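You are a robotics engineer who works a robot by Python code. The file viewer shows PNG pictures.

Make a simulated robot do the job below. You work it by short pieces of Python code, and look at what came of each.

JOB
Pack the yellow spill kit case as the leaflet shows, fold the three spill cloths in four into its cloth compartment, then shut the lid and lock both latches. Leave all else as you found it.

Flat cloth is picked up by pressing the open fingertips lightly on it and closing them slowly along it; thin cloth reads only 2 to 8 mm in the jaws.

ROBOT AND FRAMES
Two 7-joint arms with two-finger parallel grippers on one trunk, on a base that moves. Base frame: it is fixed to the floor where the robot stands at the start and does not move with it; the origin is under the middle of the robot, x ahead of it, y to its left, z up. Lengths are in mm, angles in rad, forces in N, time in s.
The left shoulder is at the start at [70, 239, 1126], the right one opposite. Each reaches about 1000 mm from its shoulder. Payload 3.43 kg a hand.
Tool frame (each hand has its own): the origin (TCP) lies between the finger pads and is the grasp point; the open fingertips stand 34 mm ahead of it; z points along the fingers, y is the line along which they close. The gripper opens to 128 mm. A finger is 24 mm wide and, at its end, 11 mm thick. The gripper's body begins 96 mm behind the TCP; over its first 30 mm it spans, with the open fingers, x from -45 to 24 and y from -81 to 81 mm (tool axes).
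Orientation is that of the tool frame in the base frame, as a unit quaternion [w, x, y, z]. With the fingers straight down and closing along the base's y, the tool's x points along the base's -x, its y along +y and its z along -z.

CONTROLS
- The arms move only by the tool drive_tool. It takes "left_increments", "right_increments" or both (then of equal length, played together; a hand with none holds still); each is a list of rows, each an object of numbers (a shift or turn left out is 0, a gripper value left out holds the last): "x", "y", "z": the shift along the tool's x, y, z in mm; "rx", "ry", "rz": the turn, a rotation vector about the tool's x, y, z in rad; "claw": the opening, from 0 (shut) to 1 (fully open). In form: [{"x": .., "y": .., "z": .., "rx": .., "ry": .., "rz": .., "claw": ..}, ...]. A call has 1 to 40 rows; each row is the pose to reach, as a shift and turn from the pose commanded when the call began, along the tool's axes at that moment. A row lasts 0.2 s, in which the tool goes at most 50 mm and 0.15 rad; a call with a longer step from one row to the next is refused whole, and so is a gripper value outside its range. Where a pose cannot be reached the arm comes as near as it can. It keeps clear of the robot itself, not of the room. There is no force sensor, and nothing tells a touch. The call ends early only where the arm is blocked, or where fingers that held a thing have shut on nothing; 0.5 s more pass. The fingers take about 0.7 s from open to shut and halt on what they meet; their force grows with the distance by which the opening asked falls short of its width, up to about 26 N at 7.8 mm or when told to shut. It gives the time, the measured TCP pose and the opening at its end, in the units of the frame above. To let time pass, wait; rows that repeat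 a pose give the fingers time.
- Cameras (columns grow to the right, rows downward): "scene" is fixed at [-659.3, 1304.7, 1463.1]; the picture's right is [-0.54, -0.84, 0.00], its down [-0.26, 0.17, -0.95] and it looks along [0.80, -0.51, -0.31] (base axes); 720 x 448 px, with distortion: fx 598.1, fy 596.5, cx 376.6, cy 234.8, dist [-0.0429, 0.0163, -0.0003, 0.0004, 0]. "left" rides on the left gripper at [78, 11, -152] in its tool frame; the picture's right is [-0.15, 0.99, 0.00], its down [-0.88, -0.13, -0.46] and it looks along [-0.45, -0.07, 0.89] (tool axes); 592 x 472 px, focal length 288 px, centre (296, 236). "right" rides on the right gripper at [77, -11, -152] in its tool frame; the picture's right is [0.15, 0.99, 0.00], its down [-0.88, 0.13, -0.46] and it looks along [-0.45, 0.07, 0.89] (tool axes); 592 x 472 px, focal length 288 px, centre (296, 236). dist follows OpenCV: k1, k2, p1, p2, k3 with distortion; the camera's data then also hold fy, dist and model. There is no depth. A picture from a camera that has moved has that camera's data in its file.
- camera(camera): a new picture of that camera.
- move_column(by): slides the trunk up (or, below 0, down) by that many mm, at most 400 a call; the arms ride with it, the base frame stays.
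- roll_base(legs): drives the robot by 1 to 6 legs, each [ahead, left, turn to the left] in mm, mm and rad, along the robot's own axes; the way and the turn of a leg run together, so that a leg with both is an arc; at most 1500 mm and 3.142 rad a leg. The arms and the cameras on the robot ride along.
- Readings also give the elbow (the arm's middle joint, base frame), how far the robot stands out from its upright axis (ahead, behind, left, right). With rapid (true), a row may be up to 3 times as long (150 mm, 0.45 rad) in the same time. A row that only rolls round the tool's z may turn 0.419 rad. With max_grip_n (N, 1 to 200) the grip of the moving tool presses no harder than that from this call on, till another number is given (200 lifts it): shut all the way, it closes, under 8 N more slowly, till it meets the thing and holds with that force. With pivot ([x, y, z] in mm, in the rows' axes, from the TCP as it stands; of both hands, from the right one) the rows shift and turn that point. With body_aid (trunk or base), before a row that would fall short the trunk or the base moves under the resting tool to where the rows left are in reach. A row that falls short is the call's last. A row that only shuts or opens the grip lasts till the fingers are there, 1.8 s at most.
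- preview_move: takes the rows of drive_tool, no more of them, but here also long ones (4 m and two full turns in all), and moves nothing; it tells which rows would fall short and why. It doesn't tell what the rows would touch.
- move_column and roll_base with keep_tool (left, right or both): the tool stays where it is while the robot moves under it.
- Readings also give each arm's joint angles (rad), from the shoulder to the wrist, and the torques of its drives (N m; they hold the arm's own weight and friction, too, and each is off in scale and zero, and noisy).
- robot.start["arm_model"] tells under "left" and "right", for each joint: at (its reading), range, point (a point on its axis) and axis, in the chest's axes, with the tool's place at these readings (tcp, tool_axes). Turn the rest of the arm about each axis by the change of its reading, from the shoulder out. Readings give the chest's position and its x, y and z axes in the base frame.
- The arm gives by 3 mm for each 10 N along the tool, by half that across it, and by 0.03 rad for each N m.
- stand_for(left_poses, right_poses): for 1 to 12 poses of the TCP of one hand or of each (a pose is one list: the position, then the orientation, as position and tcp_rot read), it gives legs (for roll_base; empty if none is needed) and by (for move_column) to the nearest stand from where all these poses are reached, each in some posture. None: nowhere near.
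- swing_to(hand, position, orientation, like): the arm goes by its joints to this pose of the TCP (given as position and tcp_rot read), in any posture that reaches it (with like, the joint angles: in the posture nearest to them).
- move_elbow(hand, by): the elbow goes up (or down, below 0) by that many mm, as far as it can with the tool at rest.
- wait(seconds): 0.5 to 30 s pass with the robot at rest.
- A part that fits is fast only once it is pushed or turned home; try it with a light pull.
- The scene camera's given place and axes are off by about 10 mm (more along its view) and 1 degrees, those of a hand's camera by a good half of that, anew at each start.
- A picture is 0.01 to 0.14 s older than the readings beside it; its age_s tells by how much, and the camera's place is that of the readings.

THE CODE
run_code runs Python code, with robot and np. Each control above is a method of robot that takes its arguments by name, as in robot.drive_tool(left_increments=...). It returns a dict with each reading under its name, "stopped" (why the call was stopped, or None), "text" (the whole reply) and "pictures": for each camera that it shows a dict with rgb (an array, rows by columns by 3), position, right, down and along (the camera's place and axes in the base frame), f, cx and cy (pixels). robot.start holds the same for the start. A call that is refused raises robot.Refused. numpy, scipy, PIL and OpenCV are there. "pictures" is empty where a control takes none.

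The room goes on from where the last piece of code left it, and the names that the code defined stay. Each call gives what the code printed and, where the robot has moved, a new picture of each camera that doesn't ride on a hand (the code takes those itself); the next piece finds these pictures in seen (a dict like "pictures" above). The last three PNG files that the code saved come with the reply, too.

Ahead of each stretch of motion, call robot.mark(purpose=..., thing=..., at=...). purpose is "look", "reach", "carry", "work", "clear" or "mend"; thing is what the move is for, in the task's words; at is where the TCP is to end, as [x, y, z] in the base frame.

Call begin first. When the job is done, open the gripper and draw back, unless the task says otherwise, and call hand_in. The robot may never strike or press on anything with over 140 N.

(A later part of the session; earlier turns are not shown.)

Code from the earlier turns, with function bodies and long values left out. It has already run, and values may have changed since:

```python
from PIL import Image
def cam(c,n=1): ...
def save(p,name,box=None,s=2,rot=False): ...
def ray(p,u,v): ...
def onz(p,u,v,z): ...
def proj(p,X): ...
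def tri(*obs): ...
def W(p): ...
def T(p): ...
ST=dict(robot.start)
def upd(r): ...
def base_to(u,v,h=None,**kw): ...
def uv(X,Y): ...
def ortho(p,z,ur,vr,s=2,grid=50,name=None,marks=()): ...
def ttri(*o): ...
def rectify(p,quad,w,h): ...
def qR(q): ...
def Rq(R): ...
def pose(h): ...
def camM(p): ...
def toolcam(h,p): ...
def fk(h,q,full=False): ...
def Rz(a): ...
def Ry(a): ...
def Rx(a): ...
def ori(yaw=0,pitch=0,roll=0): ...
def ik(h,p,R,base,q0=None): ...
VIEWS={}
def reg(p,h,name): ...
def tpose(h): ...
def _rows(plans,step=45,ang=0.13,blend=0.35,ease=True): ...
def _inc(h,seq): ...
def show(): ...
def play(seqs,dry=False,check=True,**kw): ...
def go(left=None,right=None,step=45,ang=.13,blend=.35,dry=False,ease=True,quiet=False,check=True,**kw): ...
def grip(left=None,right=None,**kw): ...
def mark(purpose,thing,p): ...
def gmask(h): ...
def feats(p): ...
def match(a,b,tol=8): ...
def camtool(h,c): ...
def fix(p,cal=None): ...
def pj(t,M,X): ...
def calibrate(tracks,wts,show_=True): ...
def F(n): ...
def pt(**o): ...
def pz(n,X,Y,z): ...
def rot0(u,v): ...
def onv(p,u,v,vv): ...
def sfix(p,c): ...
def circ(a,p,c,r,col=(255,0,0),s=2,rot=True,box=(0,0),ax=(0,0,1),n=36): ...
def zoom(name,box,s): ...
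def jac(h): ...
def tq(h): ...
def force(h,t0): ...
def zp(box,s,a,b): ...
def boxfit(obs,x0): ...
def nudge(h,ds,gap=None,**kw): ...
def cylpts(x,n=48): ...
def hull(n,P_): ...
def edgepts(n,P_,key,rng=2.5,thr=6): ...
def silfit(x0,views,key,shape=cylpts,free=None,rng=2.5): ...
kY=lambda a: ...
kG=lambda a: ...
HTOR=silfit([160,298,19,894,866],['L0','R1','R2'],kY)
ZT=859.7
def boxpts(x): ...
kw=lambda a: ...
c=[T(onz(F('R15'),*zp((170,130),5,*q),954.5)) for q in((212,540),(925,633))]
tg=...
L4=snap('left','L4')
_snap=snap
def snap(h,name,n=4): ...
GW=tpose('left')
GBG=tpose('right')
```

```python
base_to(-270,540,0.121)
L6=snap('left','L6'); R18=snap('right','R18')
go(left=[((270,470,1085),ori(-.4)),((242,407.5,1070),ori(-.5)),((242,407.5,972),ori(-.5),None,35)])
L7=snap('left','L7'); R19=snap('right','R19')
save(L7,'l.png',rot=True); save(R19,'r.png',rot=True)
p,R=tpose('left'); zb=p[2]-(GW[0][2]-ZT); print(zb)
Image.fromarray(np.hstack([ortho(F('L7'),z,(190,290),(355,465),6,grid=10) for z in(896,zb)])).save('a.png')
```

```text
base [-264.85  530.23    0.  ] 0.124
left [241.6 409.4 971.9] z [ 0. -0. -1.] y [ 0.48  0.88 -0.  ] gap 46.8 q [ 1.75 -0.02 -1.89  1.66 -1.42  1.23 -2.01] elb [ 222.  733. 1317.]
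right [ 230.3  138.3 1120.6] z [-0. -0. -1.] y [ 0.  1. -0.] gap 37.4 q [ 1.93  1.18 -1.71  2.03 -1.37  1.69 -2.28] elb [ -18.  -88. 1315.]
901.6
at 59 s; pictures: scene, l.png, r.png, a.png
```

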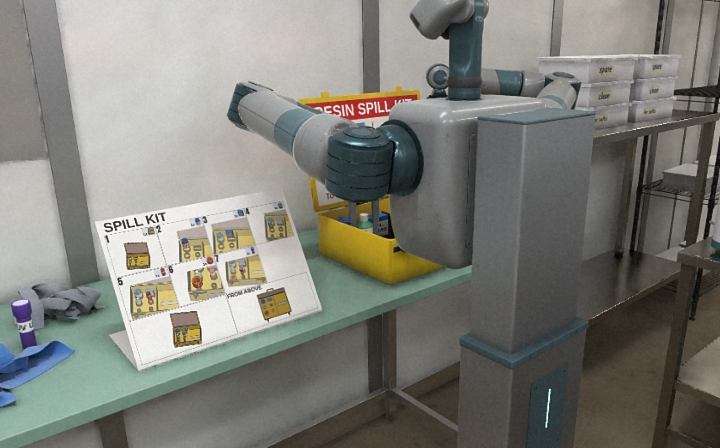

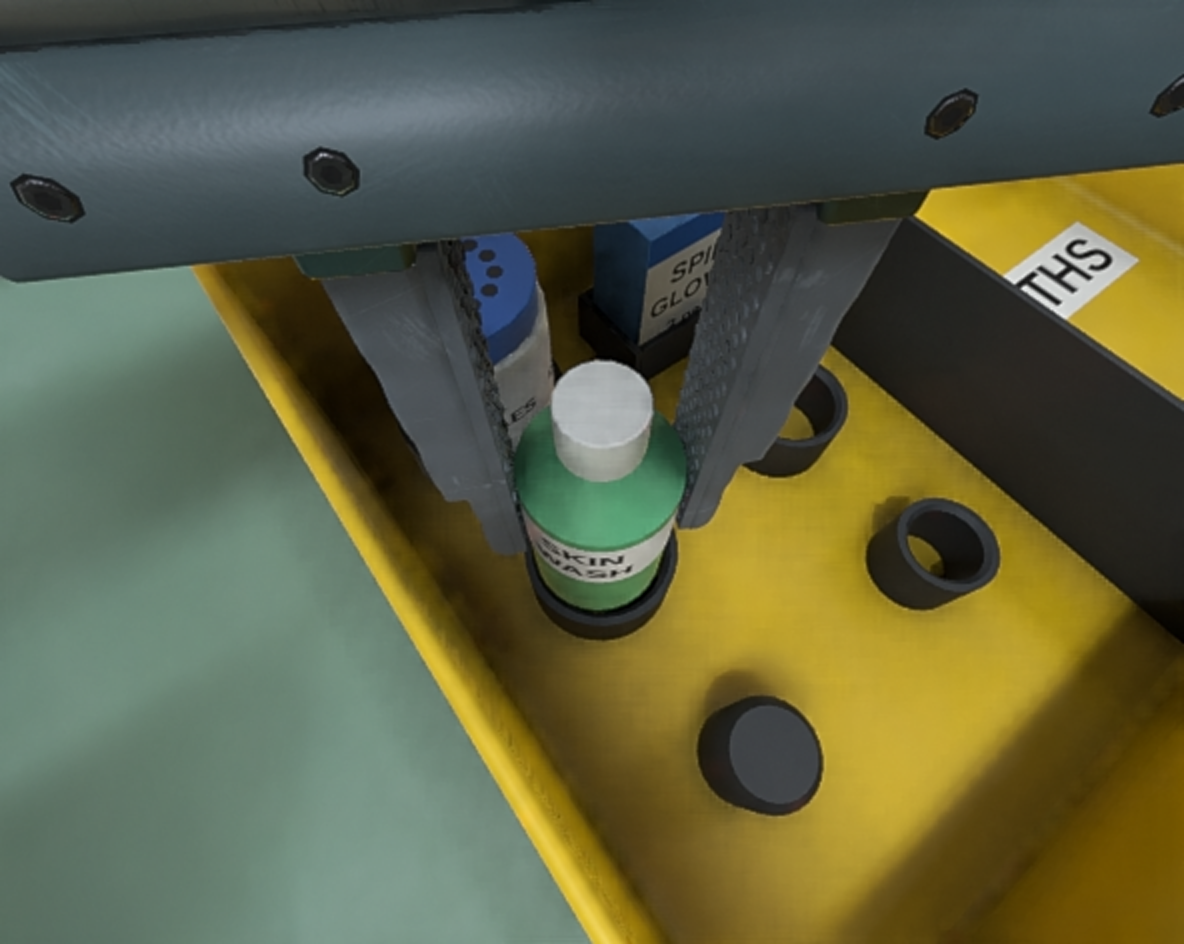

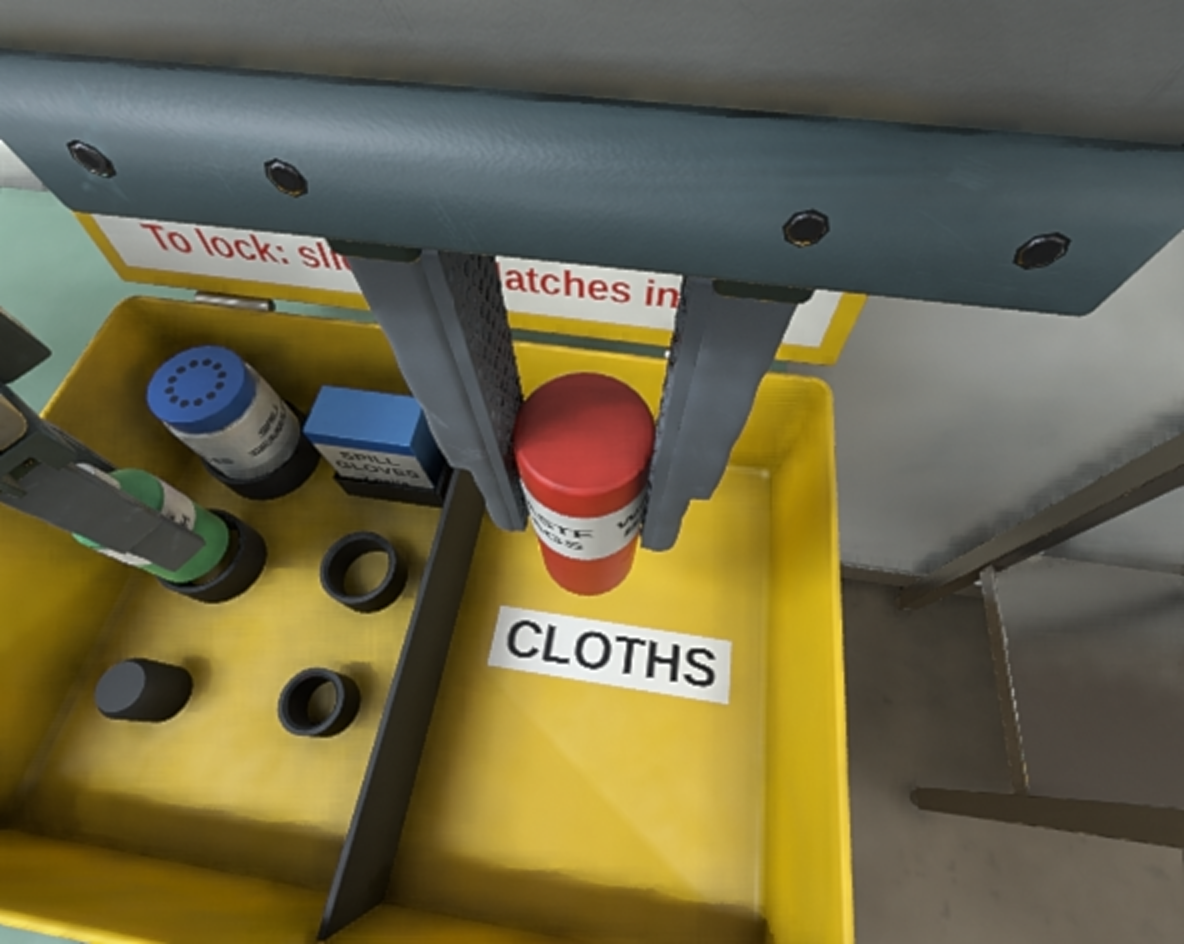

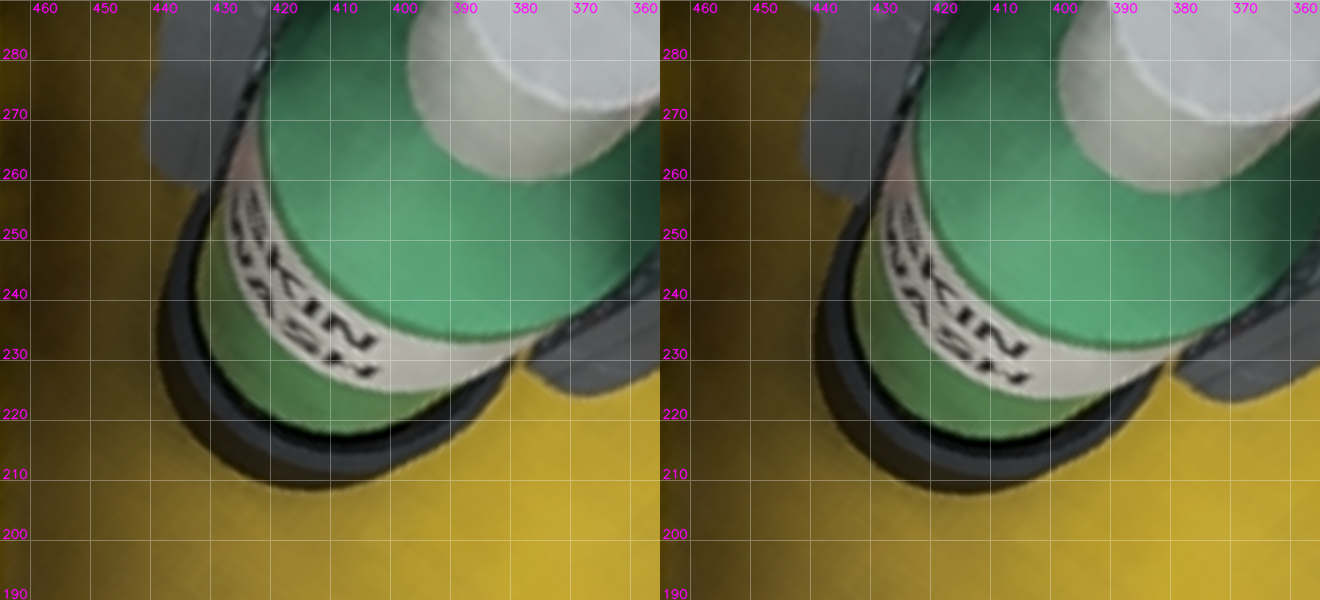

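```python
go(left=[((242.4,407.7,968),ori(-.5),None,5),((242.4,407.7,958),ori(-.5),None,8),((242.4,407.7,936),ori(-.5),None,12)],blend=0)
L8=snap('left','L8'); R20=snap('right','R20')
Image.fromarray(np.hstack([zoom('L8',(190,130,400,370),3),zoom('R20',(0,150,210,390),3)])).save('a.png')
PEG=silfit([155,405,15,900,867],['R1','R2','L7','L8','R19'],kY)
HTOR=silfit(HTOR,['L0','L7','L8','R19'],kY)
```

```text
left [242.5 407.8 938. ] z [ 0.  0. -1.] y [0.48 0.88 0.  ] gap 46.8 q [ 1.71 -0.04 -1.94  1.64 -1.45  1.19 -2.01] elb [ 223.  725. 1298.]
right [ 230.   138.3 1120.7] z [-0. -0. -1.] y [ 0.  1. -0.] gap 37.4 q [ 1.93  1.18 -1.71  2.03 -1.37  1.69 -2.29] elb [ -18.  -88. 1314.]
[152.  408.3  17.3 903.7 869.7] {'R1': 62, 'R2': 41, 'L7': 123, 'L8': 149, 'R19': 81} mad 0.18
[160.7 297.9  19.3 897.  867.5] {'L0': 64, 'L7': 163, 'L8': 203, 'R19': 103} mad 0.11
at 60 s; pictures: scene, a.png
```

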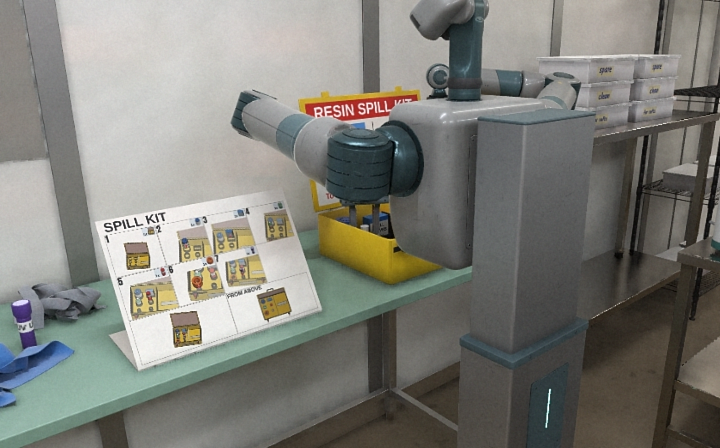

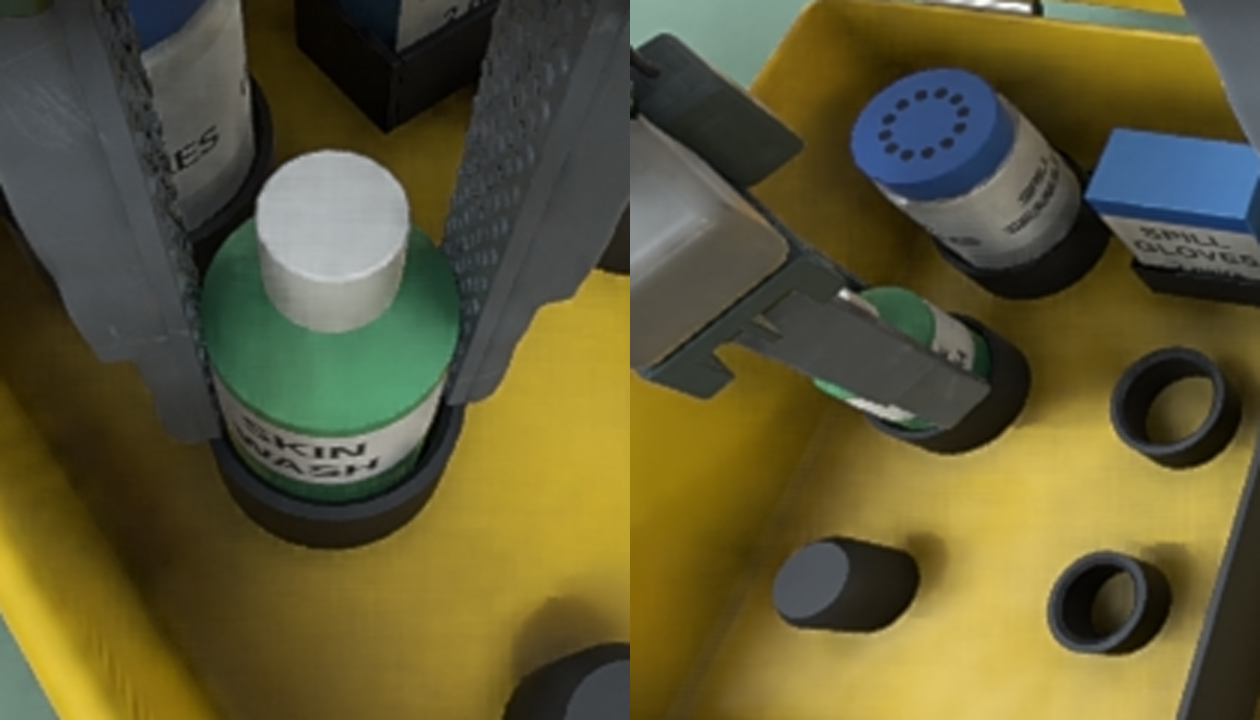

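```python
mark('clear','skin wash',(242,408,1060))
grip(left=58)
mark('carry','bags',(246.6,297.5,947))
go(left=[((242,408,1060),ori(-.5),58),((330,640,1080),ori(-.3),85),((423,828,990),ori(-.1),104,40)],
   right=[((232,150,1115),ori()),((244,285,1100),ori()),((246.6,297.5,982),ori(),None,25)])
L9=snap('left','L9'); R21=snap('right','R21')
p,R=tpose('right'); zb=p[2]-(GBG[0][2]-ZT); print(zb)
Image.fromarray(np.hstack([ortho(F('R21'),z,(205,290),(260,340),8,grid=10) for z in(896.3,zb)])).save('a.png')
ortho(F('L9'),904.3,(370,480),(770,890),6,grid=10,name='b.png');
```

```text
gaps 57.8 37.4
left [423.  828.1 991.1] z [-0.  0. -1.] y [0.1  0.99 0.  ] gap 103.1 q [ 1.77  0.67 -1.96  1.44 -1.38  1.33 -2.53] elb [ 148. 1019. 1304.]
right [246.6 297.7 982.5] z [ 0.  0. -1.] y [0. 1. 0.] gap 37.4 q [ 1.69  0.85 -1.81  2.11 -1.58  1.4  -1.89] elb [ 104.   -7. 1277.]
902.1
at 65 s; pictures: scene, a.png, b.png
```

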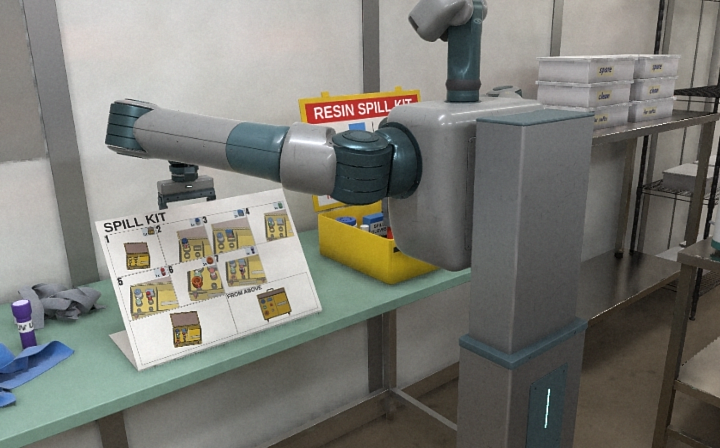

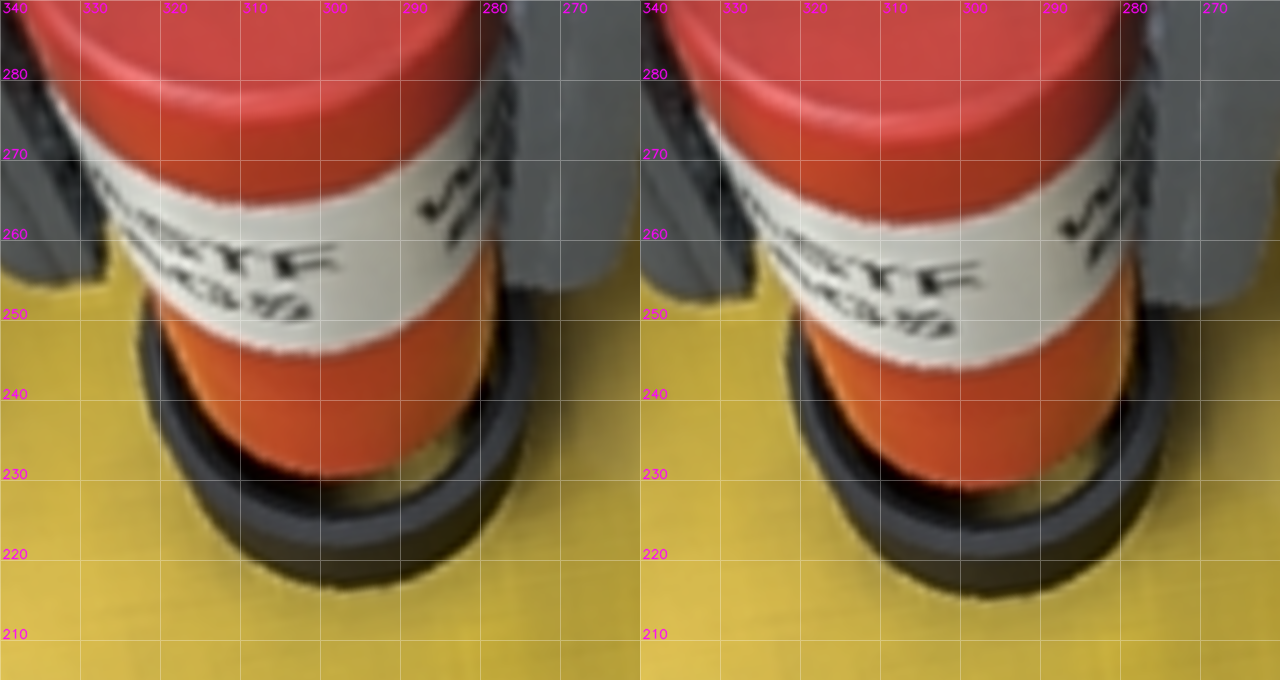

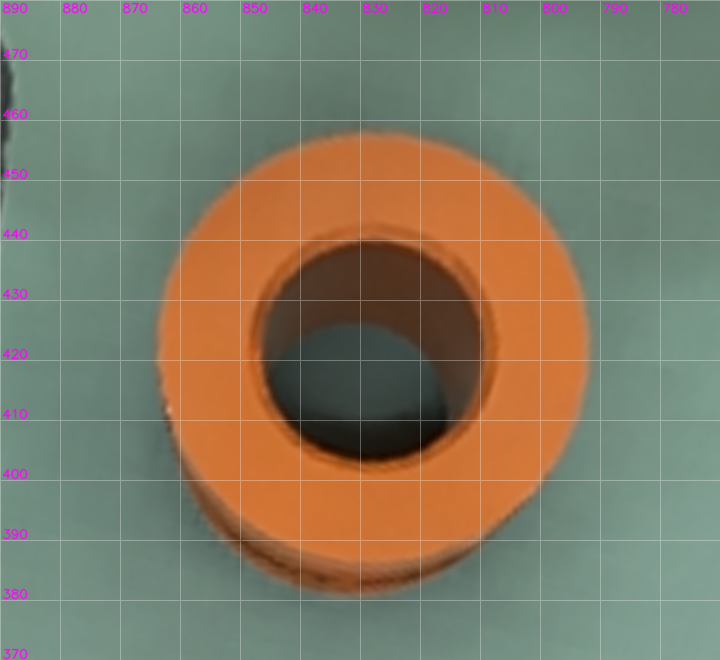

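```python
go(right=[((246,296.8,978),ori(),None,5),((246,296.8,968),ori(),None,8),((246,296.8,946),ori(),None,12)],
   left=[((422.5,828,975),ori(-.1),100),((422,828,950),ori(-.1),96),((422,828,905),ori(-.1),94)],blend=0)
R22=snap('right','R22'); L10=snap('left','L10')
Image.fromarray(np.hstack([zoom('L10',(190,130,400,370),3),zoom('R22',(190,130,400,370),3)])).save('a.png')
```

```text
left [422.5 828.1 905.1] z [ 0. -0. -1.] y [ 0.09  1.   -0.  ] gap 95.2 q [ 1.64  0.65 -1.99  1.4  -1.45  1.2  -2.52] elb [ 158. 1011. 1261.]
right [246.  297.5 947.8] z [-0. -0. -1.] y [ 0.  1. -0.] gap 37.4 q [ 1.62  0.84 -1.83  2.09 -1.65  1.36 -1.88] elb [ 108.   -3. 1259.]
at 67 s; pictures: scene, a.png
```

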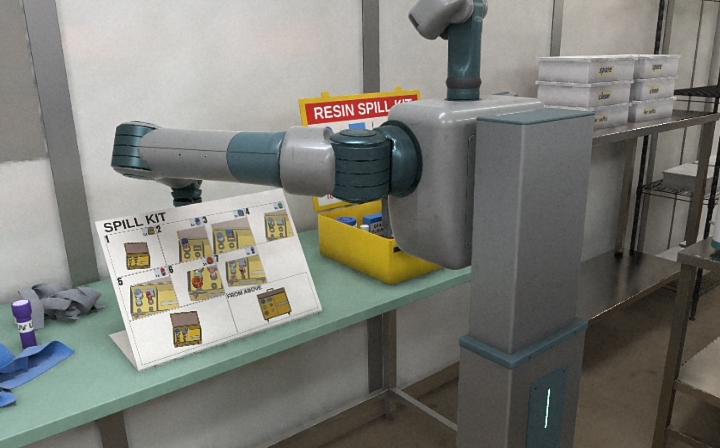

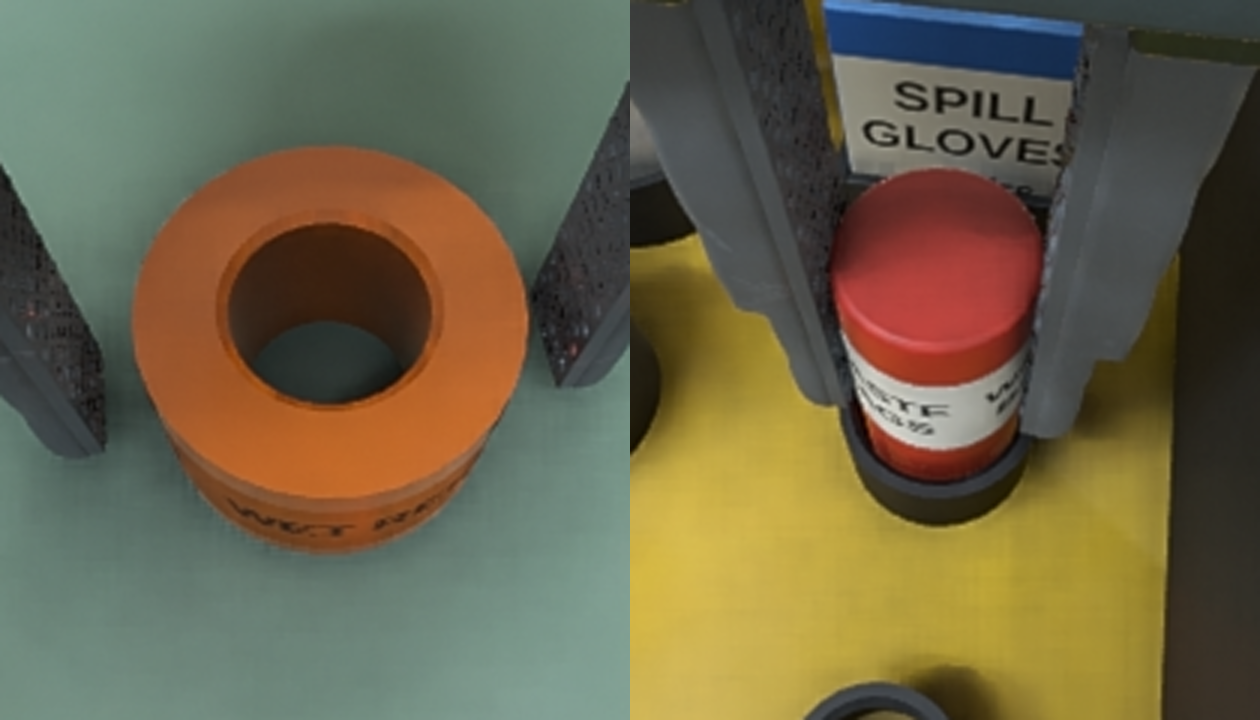

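```python
def conepts(x,n=48):
    t=np.linspace(0,2*np.pi,n,endpoint=False); c=lambda r,z:np.c_[x[0]+r*np.cos(t),x[1]+r*np.sin(t),np.full(n,z)]
    return np.vstack([c(x[2],x[3]),c(x[5],x[4])])
PEG=silfit([152.5,408,15,906,867,17],['R2','L7','L8','R19','R20'],kY,shape=conepts,free=[0,1,2,3,5])
mark('carry','tape',(PEG[0],PEG[1],912))
upd(robot.drive_tool(left_increments=[{'claw':0}],right_increments=[{'claw':48/128}],max_grip_n=14)); print(ST['left_finger_gap'],ST['right_finger_gap'])
GT=tpose('left'); L11=snap('left','L11')
go(left=[((420,825,1020),ori(-.1)),((310,600,1075),ori(-.4)),((PEG[0]+5,PEG[1],1070),ori(-.65)),((PEG[0],PEG[1],959),ori(-.65),None,35)],
   right=[((246,297,1050),ori(),48),((200,90,1130),ori(),48),(None,None),(None,None)])
L12=snap('left','L12'); R23=snap('right','R23')
save(L12,'l.png',rot=True)
p,R=tpose('left'); zb=p[2]-(GT[0][2]-ZT); print(zb)
Image.fromarray(np.hstack([ortho(F('L12'),z,(105,200),(365,455),7,grid=10) for z in(PEG[3],zb+44.6)])).save('a.png')
```

```text
[151.8 408.1  17.5 902.6 867.   17.1] {'R2': 39, 'L7': 163, 'L8': 208, 'R19': 78, 'R20': 78} mad 0.22
73.2 48.4
left [151.9 408.1 958.3] z [ 0.01 -0.   -1.  ] y [0.6 0.8 0. ] gap 73.2 q [ 1.77 -0.06 -1.92  1.9  -1.5   1.17 -1.88] elb [ 219.  715. 1325.]
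right [ 199.9   89.7 1128.8] z [-0.  0. -1.] y [-0.01  1.    0.  ] gap 48.4 q [ 1.95  1.31 -1.68  2.05 -1.36  1.75 -2.4 ] elb [ -66. -111. 1300.]
913.4
at 73 s; pictures: scene, l.png, a.png
```

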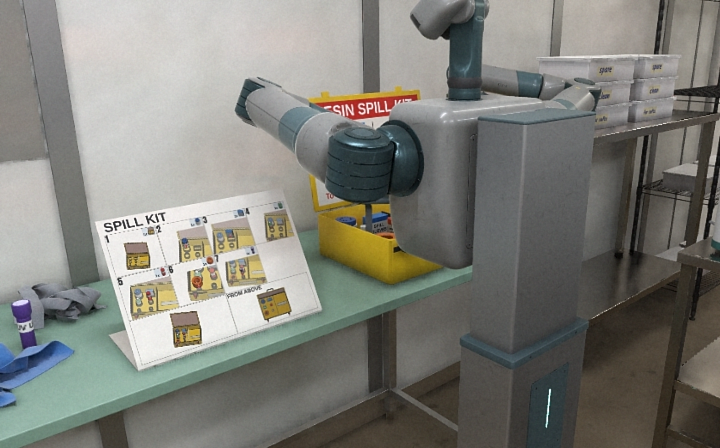

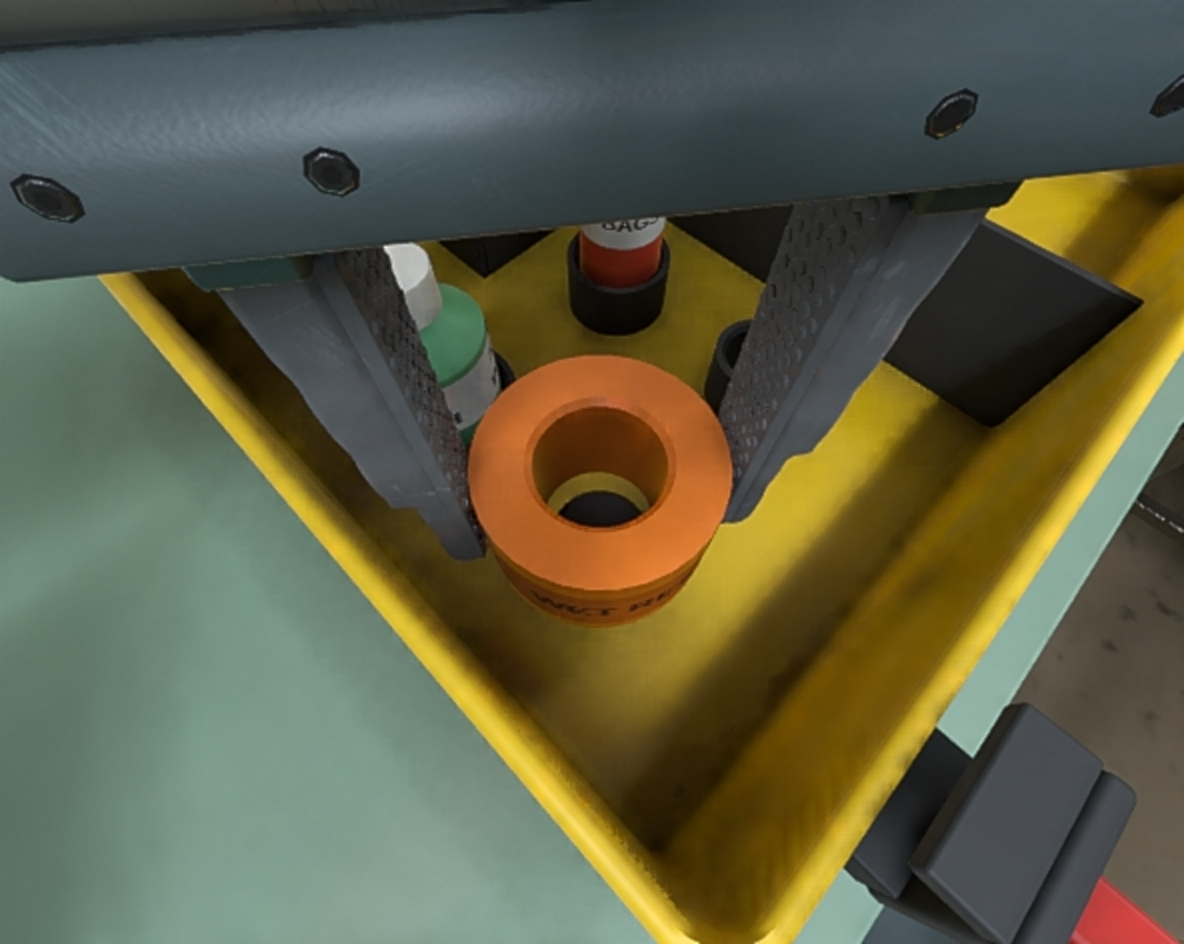

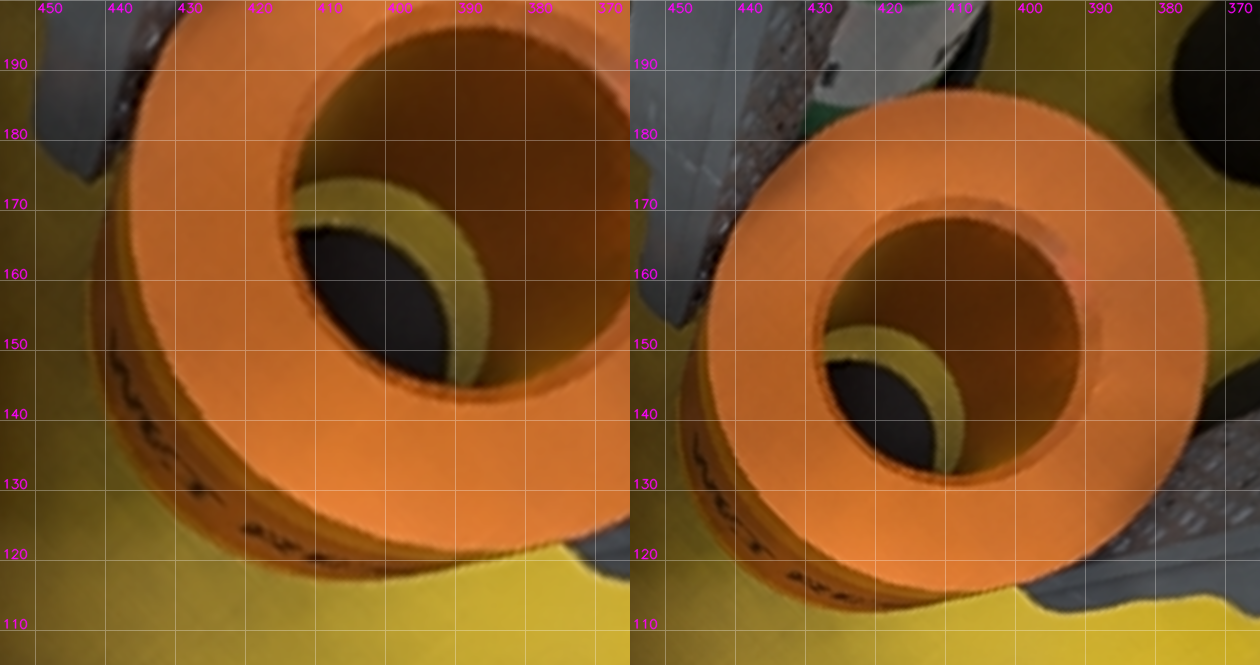

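```python
go(left=[((151.9,407.9,952),ori(-.65),None,7),((151.9,407.9,938),ori(-.65),None,7),((151.9,407.9,911),ori(-.65),None,12)],blend=0)
L13=snap('left','L13'); save(L13,'l.png',rot=True)
kP=lambda a:a[...,1]
TH1=silfit([320.3,1242.3,18,957,935],['L2','L3','L4','R2'],kP)
TH2=silfit([320.3,1242.3,13,900,859.7],['L2','L3','L4','R2'],kP,free=[0,1,2])
```

```text
left [152.1 407.6 912.8] z [-0. -0. -1.] y [ 0.6  0.8 -0. ] gap 73.2 q [ 1.7  -0.08 -1.97  1.86 -1.57  1.14 -1.87] elb [ 222.  709. 1291.]
right [ 199.3   89.7 1129.9] z [-0.  0. -1.] y [-0.01  1.    0.  ] gap 48.4 q [ 1.95  1.31 -1.68  2.05 -1.36  1.75 -2.4 ] elb [ -67. -111. 1300.]
[ 319.6 1242.6   17.3  957.6  936.3] {'L2': 56, 'L3': 56, 'L4': 140, 'R2': 47} mad 0.16
[ 319.6 1242.4   13.2  900.   859.7] {'L2': 32, 'L3': 33, 'L4': 60, 'R2': 54} mad 0.18
at 75 s; pictures: scene, l.png
```

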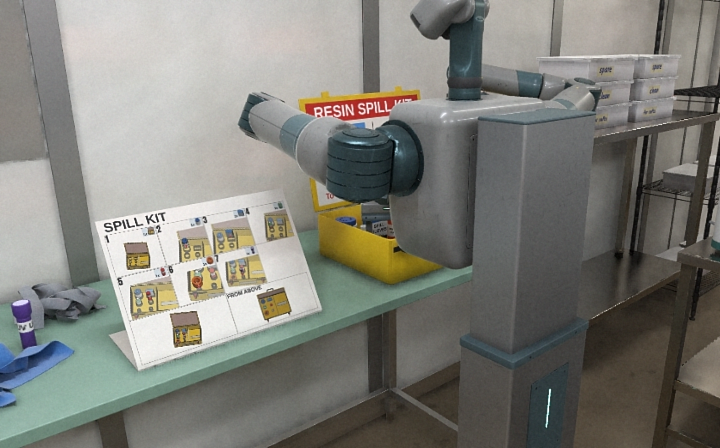

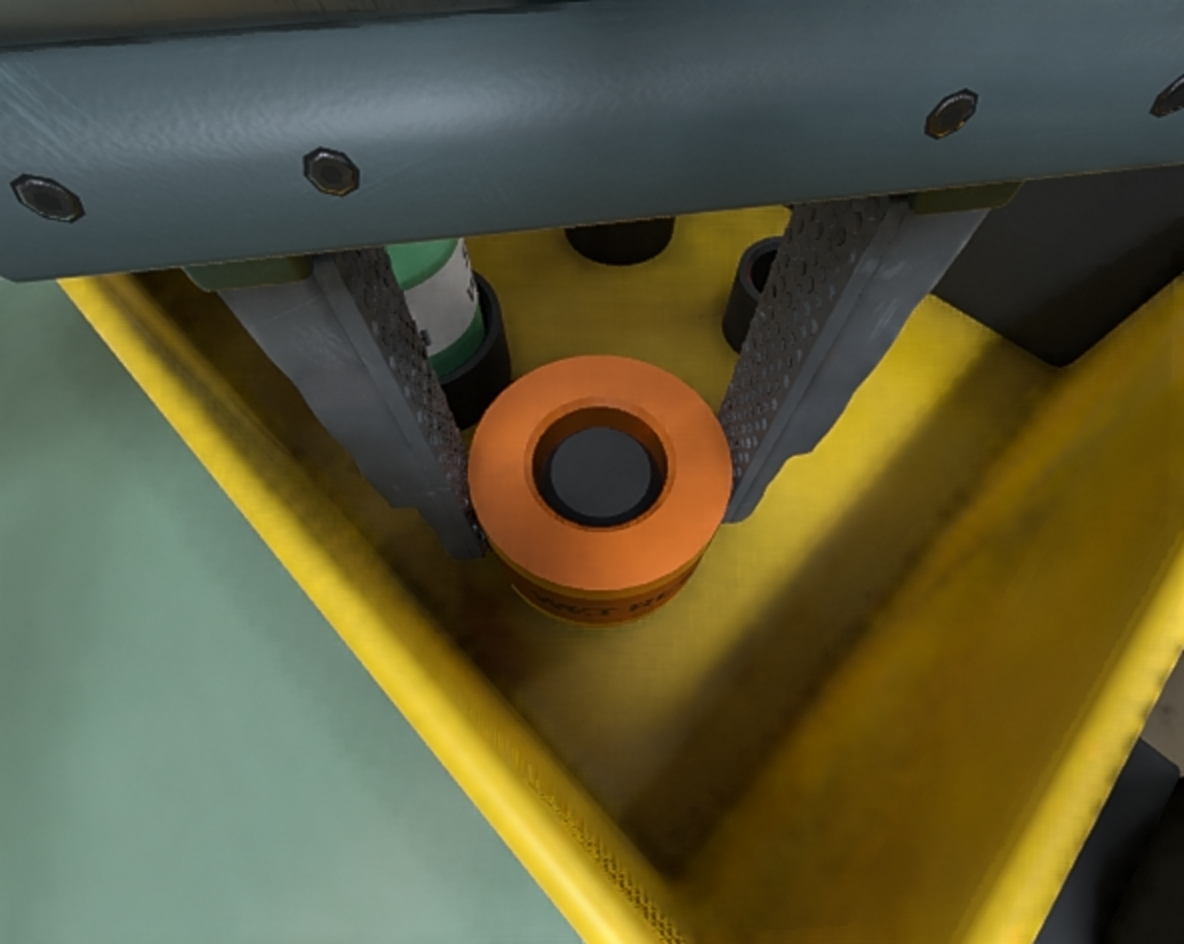

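```python
mark('clear','tape',(152,408,1050))
grip(left=82)
mark('reach','UV torch',(319.6,1242.5,945))
go(left=[((152,408,1060),ori(-.65),82),((335,640,1085),ori(-.3),80),((335,1120,1085),ori(.3),70),((319.6,1242.5,1015),ori(.5),64,40)])
L14=snap('left','L14'); save(L14,'l.png',rot=True)
ortho(F('L14'),957.6,(280,360),(1200,1285),7,grid=10,name='b.png');
```

```text
gaps 82.1 48.4
left [ 322.  1241.4 1018.7] z [ 0.01  0.   -1.  ] y [-0.48  0.88 -0.  ] gap 64.7 q [ 1.86  1.17 -2.04  1.05 -1.37  1.44 -2.8 ] elb [ -10. 1157. 1292.]
right [ 199.7   91.  1130.1] z [-0.  0. -1.] y [-0.01  1.    0.  ] gap 48.4 q [ 1.95  1.31 -1.68  2.05 -1.36  1.75 -2.4 ] elb [ -67. -111. 1300.]
at 82 s; pictures: scene, l.png, b.png
```

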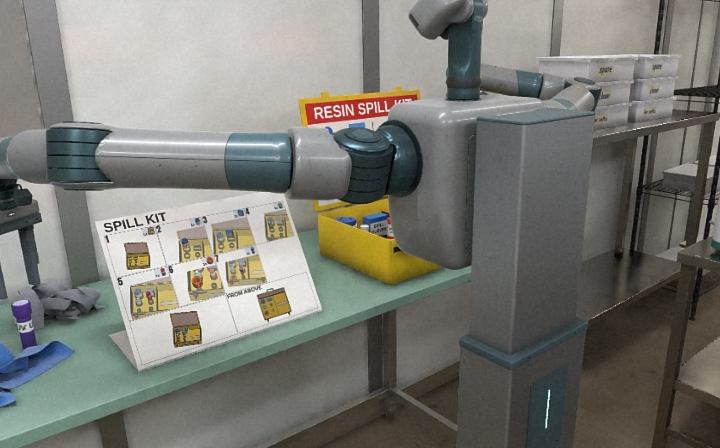

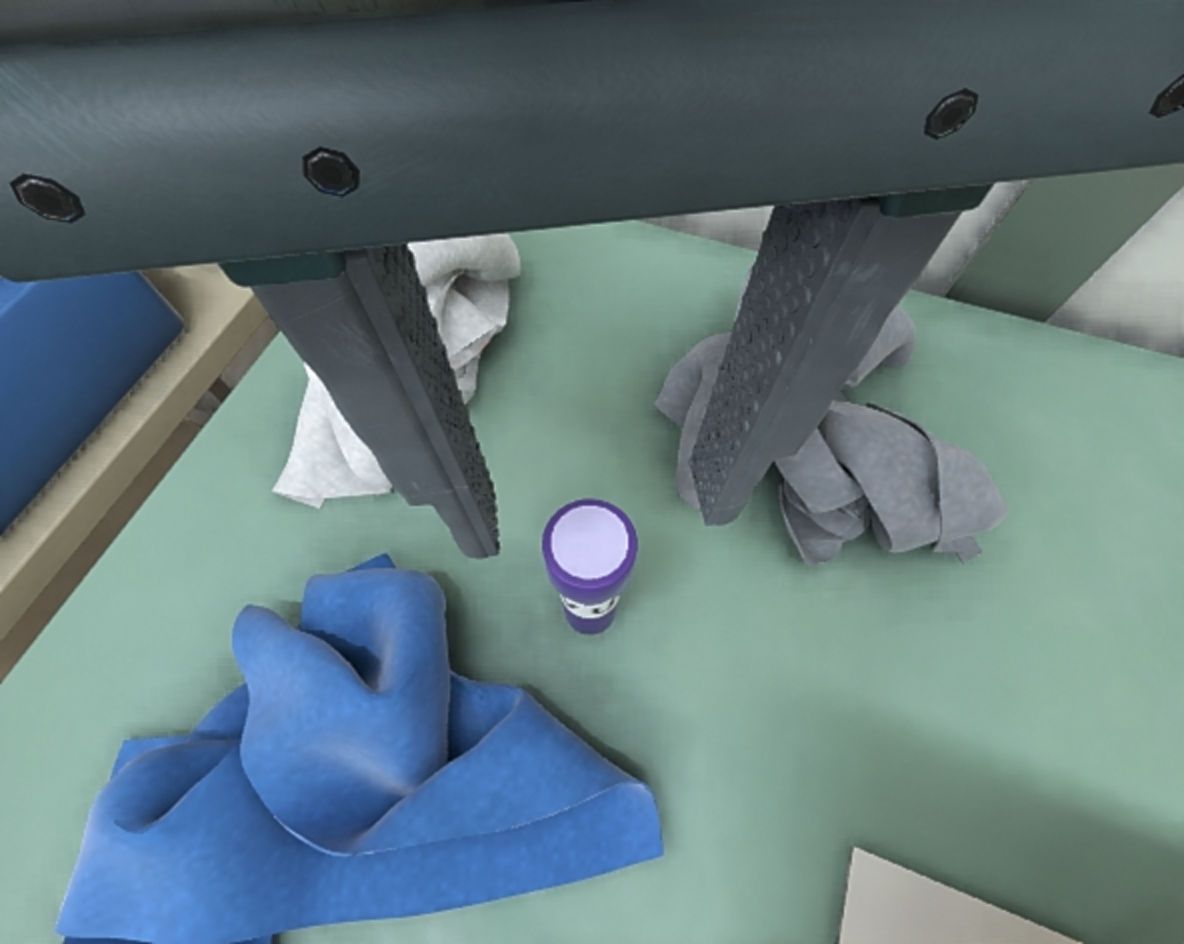

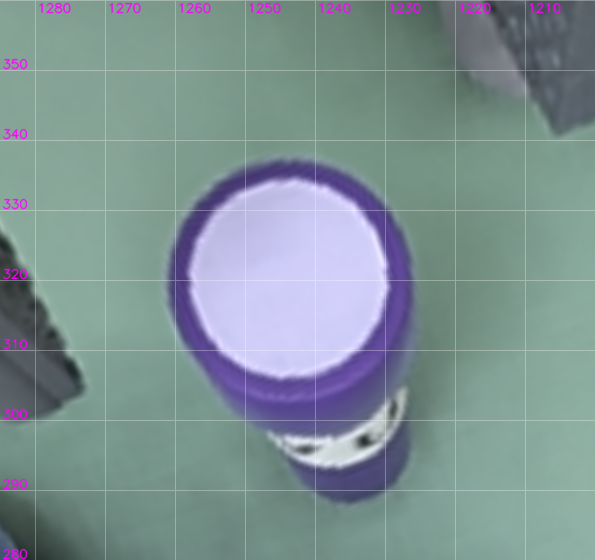

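```python
go(left=[((320,1243.5,945),ori(.5),58,30)],quiet=True)
grip(left=0,max_grip_n=16); GTO=tpose('left'); print(GTO[0])
L15=snap('left','L15')
mark('carry','UV torch',(161,297.8,952))
go(left=[((322,1243,1060),ori(.5)),((335,1120,1105),ori(.3)),((325,640,1105),ori(-.3)),((165,300,1105),ori(-.7)),((161,297.8,987),ori(-.7),None,30)],
   right=[(None,None),(None,None),((200,60,1130),ori()),(None,None),(None,None)])
L16=snap('left','L16'); R24=snap('right','R24')
save(L16,'l.png',rot=True)
p,R=tpose('left'); zb=p[2]-(GTO[0][2]-ZT); print(zb)
Image.fromarray(np.hstack([ortho(F('L16'),z,(125,195),(265,335),9,grid=10) for z in(896.5,zb)])).save('a.png')
```

```text
gaps 34.4 48.4
[ 319.87 1243.59  944.9 ]
left [163.8 298.2 986.9] z [-0. -0. -1.] y [ 0.64  0.77 -0.  ] gap 34.4 q [ 1.79 -0.29 -1.85  1.55 -1.34  1.23 -2.07] elb [ 194.  623. 1329.]
right [ 199.9   58.2 1129.4] z [ 0. -0. -1.] y [ 0.  1. -0.] gap 48.4 q [ 1.95  1.35 -1.67  2.   -1.39  1.78 -2.47] elb [ -83. -116. 1293.]
901.7
at 92 s; pictures: scene, l.png, a.png
```

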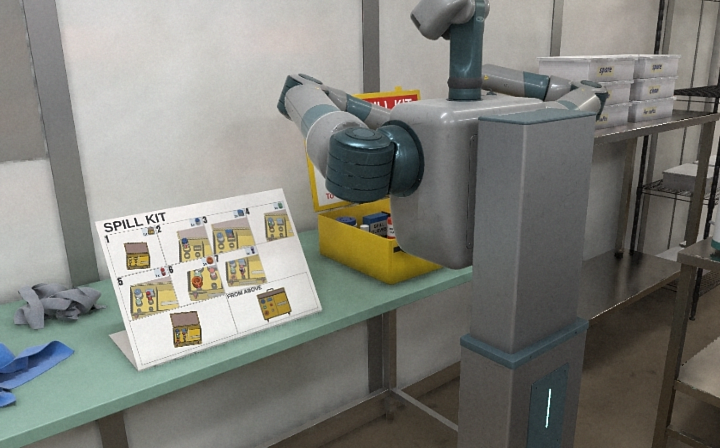

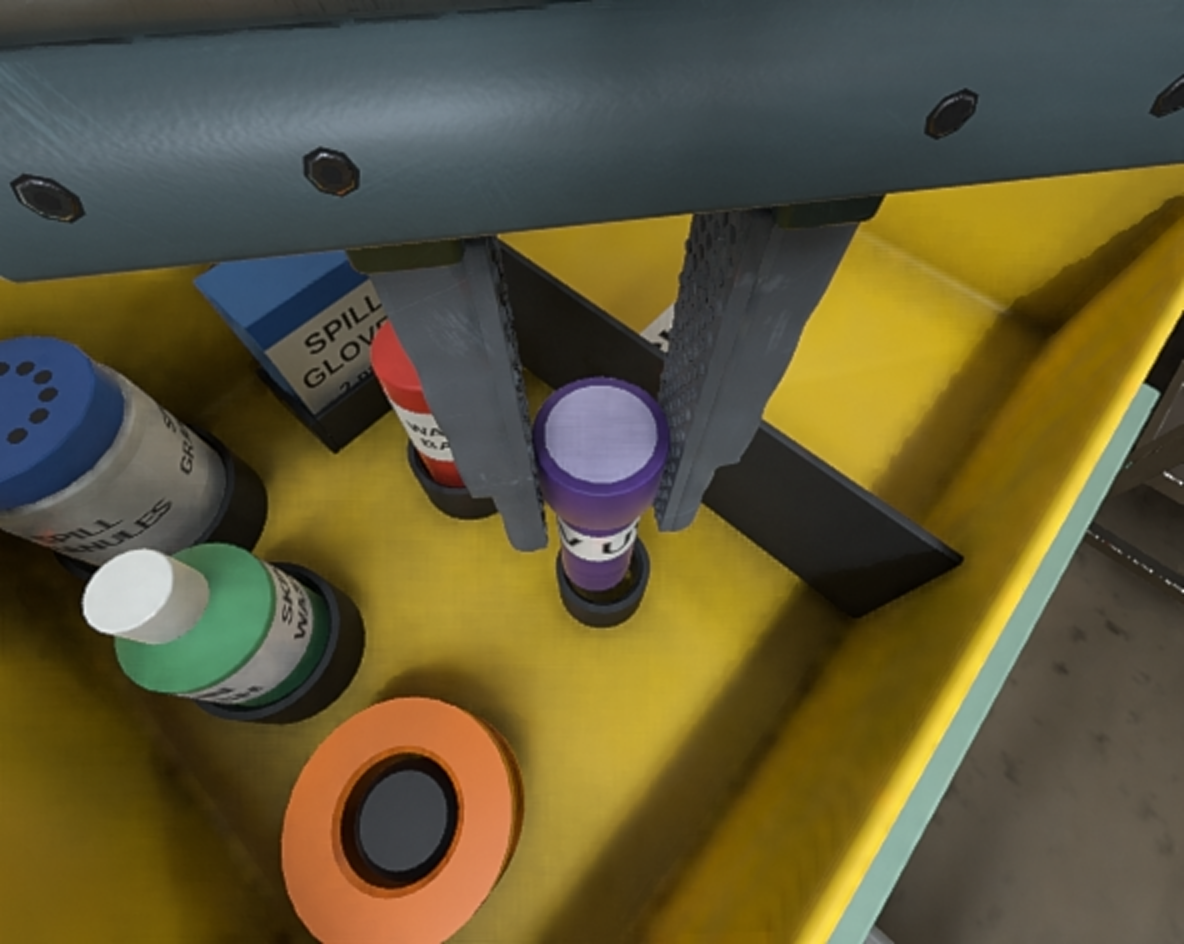

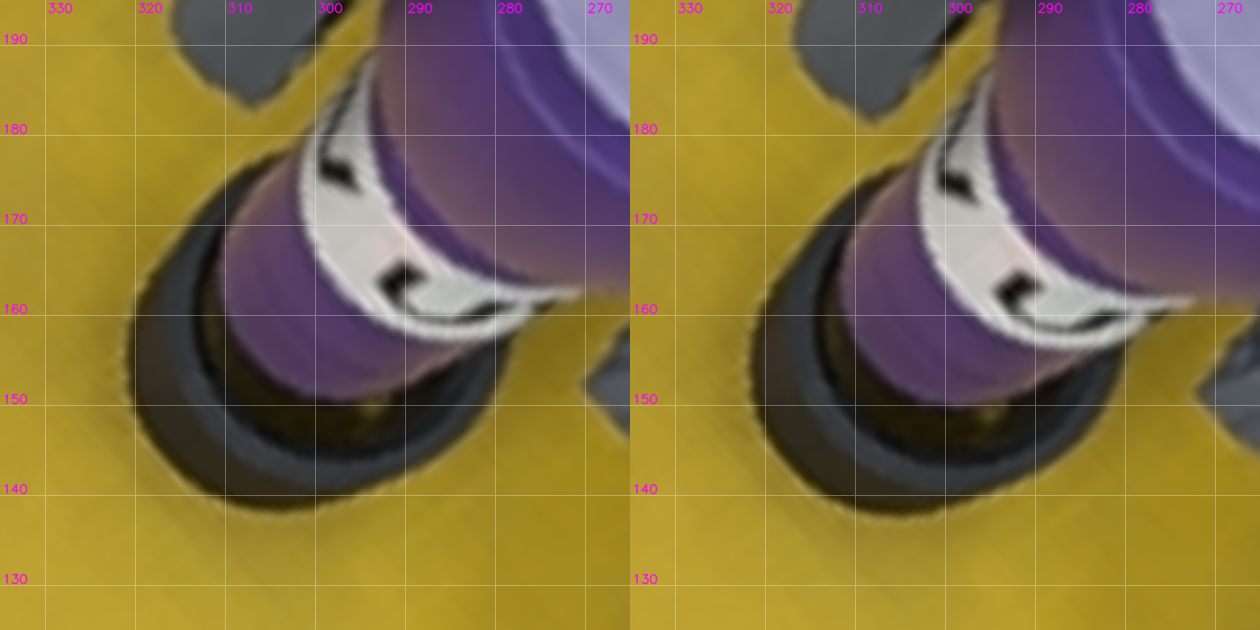

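```python
go(left=[((160.8,297.4,984),ori(-.7),None,4),((160.8,297.4,974),ori(-.7),None,8),((160.8,297.4,951),ori(-.7),None,12)],blend=0)
L17=snap('left','L17'); R25=snap('right','R25'); save(L17,'l.png',rot=True); save(R25,'r.png',rot=True)
```

```text
left [160.5 297.2 952.9] z [-0. -0. -1.] y [ 0.64  0.77 -0.  ] gap 34.4 q [ 1.75 -0.31 -1.91  1.55 -1.38  1.18 -2.05] elb [ 194.  615. 1311.]
right [ 199.7   58.1 1129.6] z [ 0. -0. -1.] y [ 0.  1. -0.] gap 48.4 q [ 1.95  1.35 -1.67  2.   -1.39  1.78 -2.47] elb [ -83. -116. 1294.]
at 94 s; pictures: scene, l.png, r.png
```

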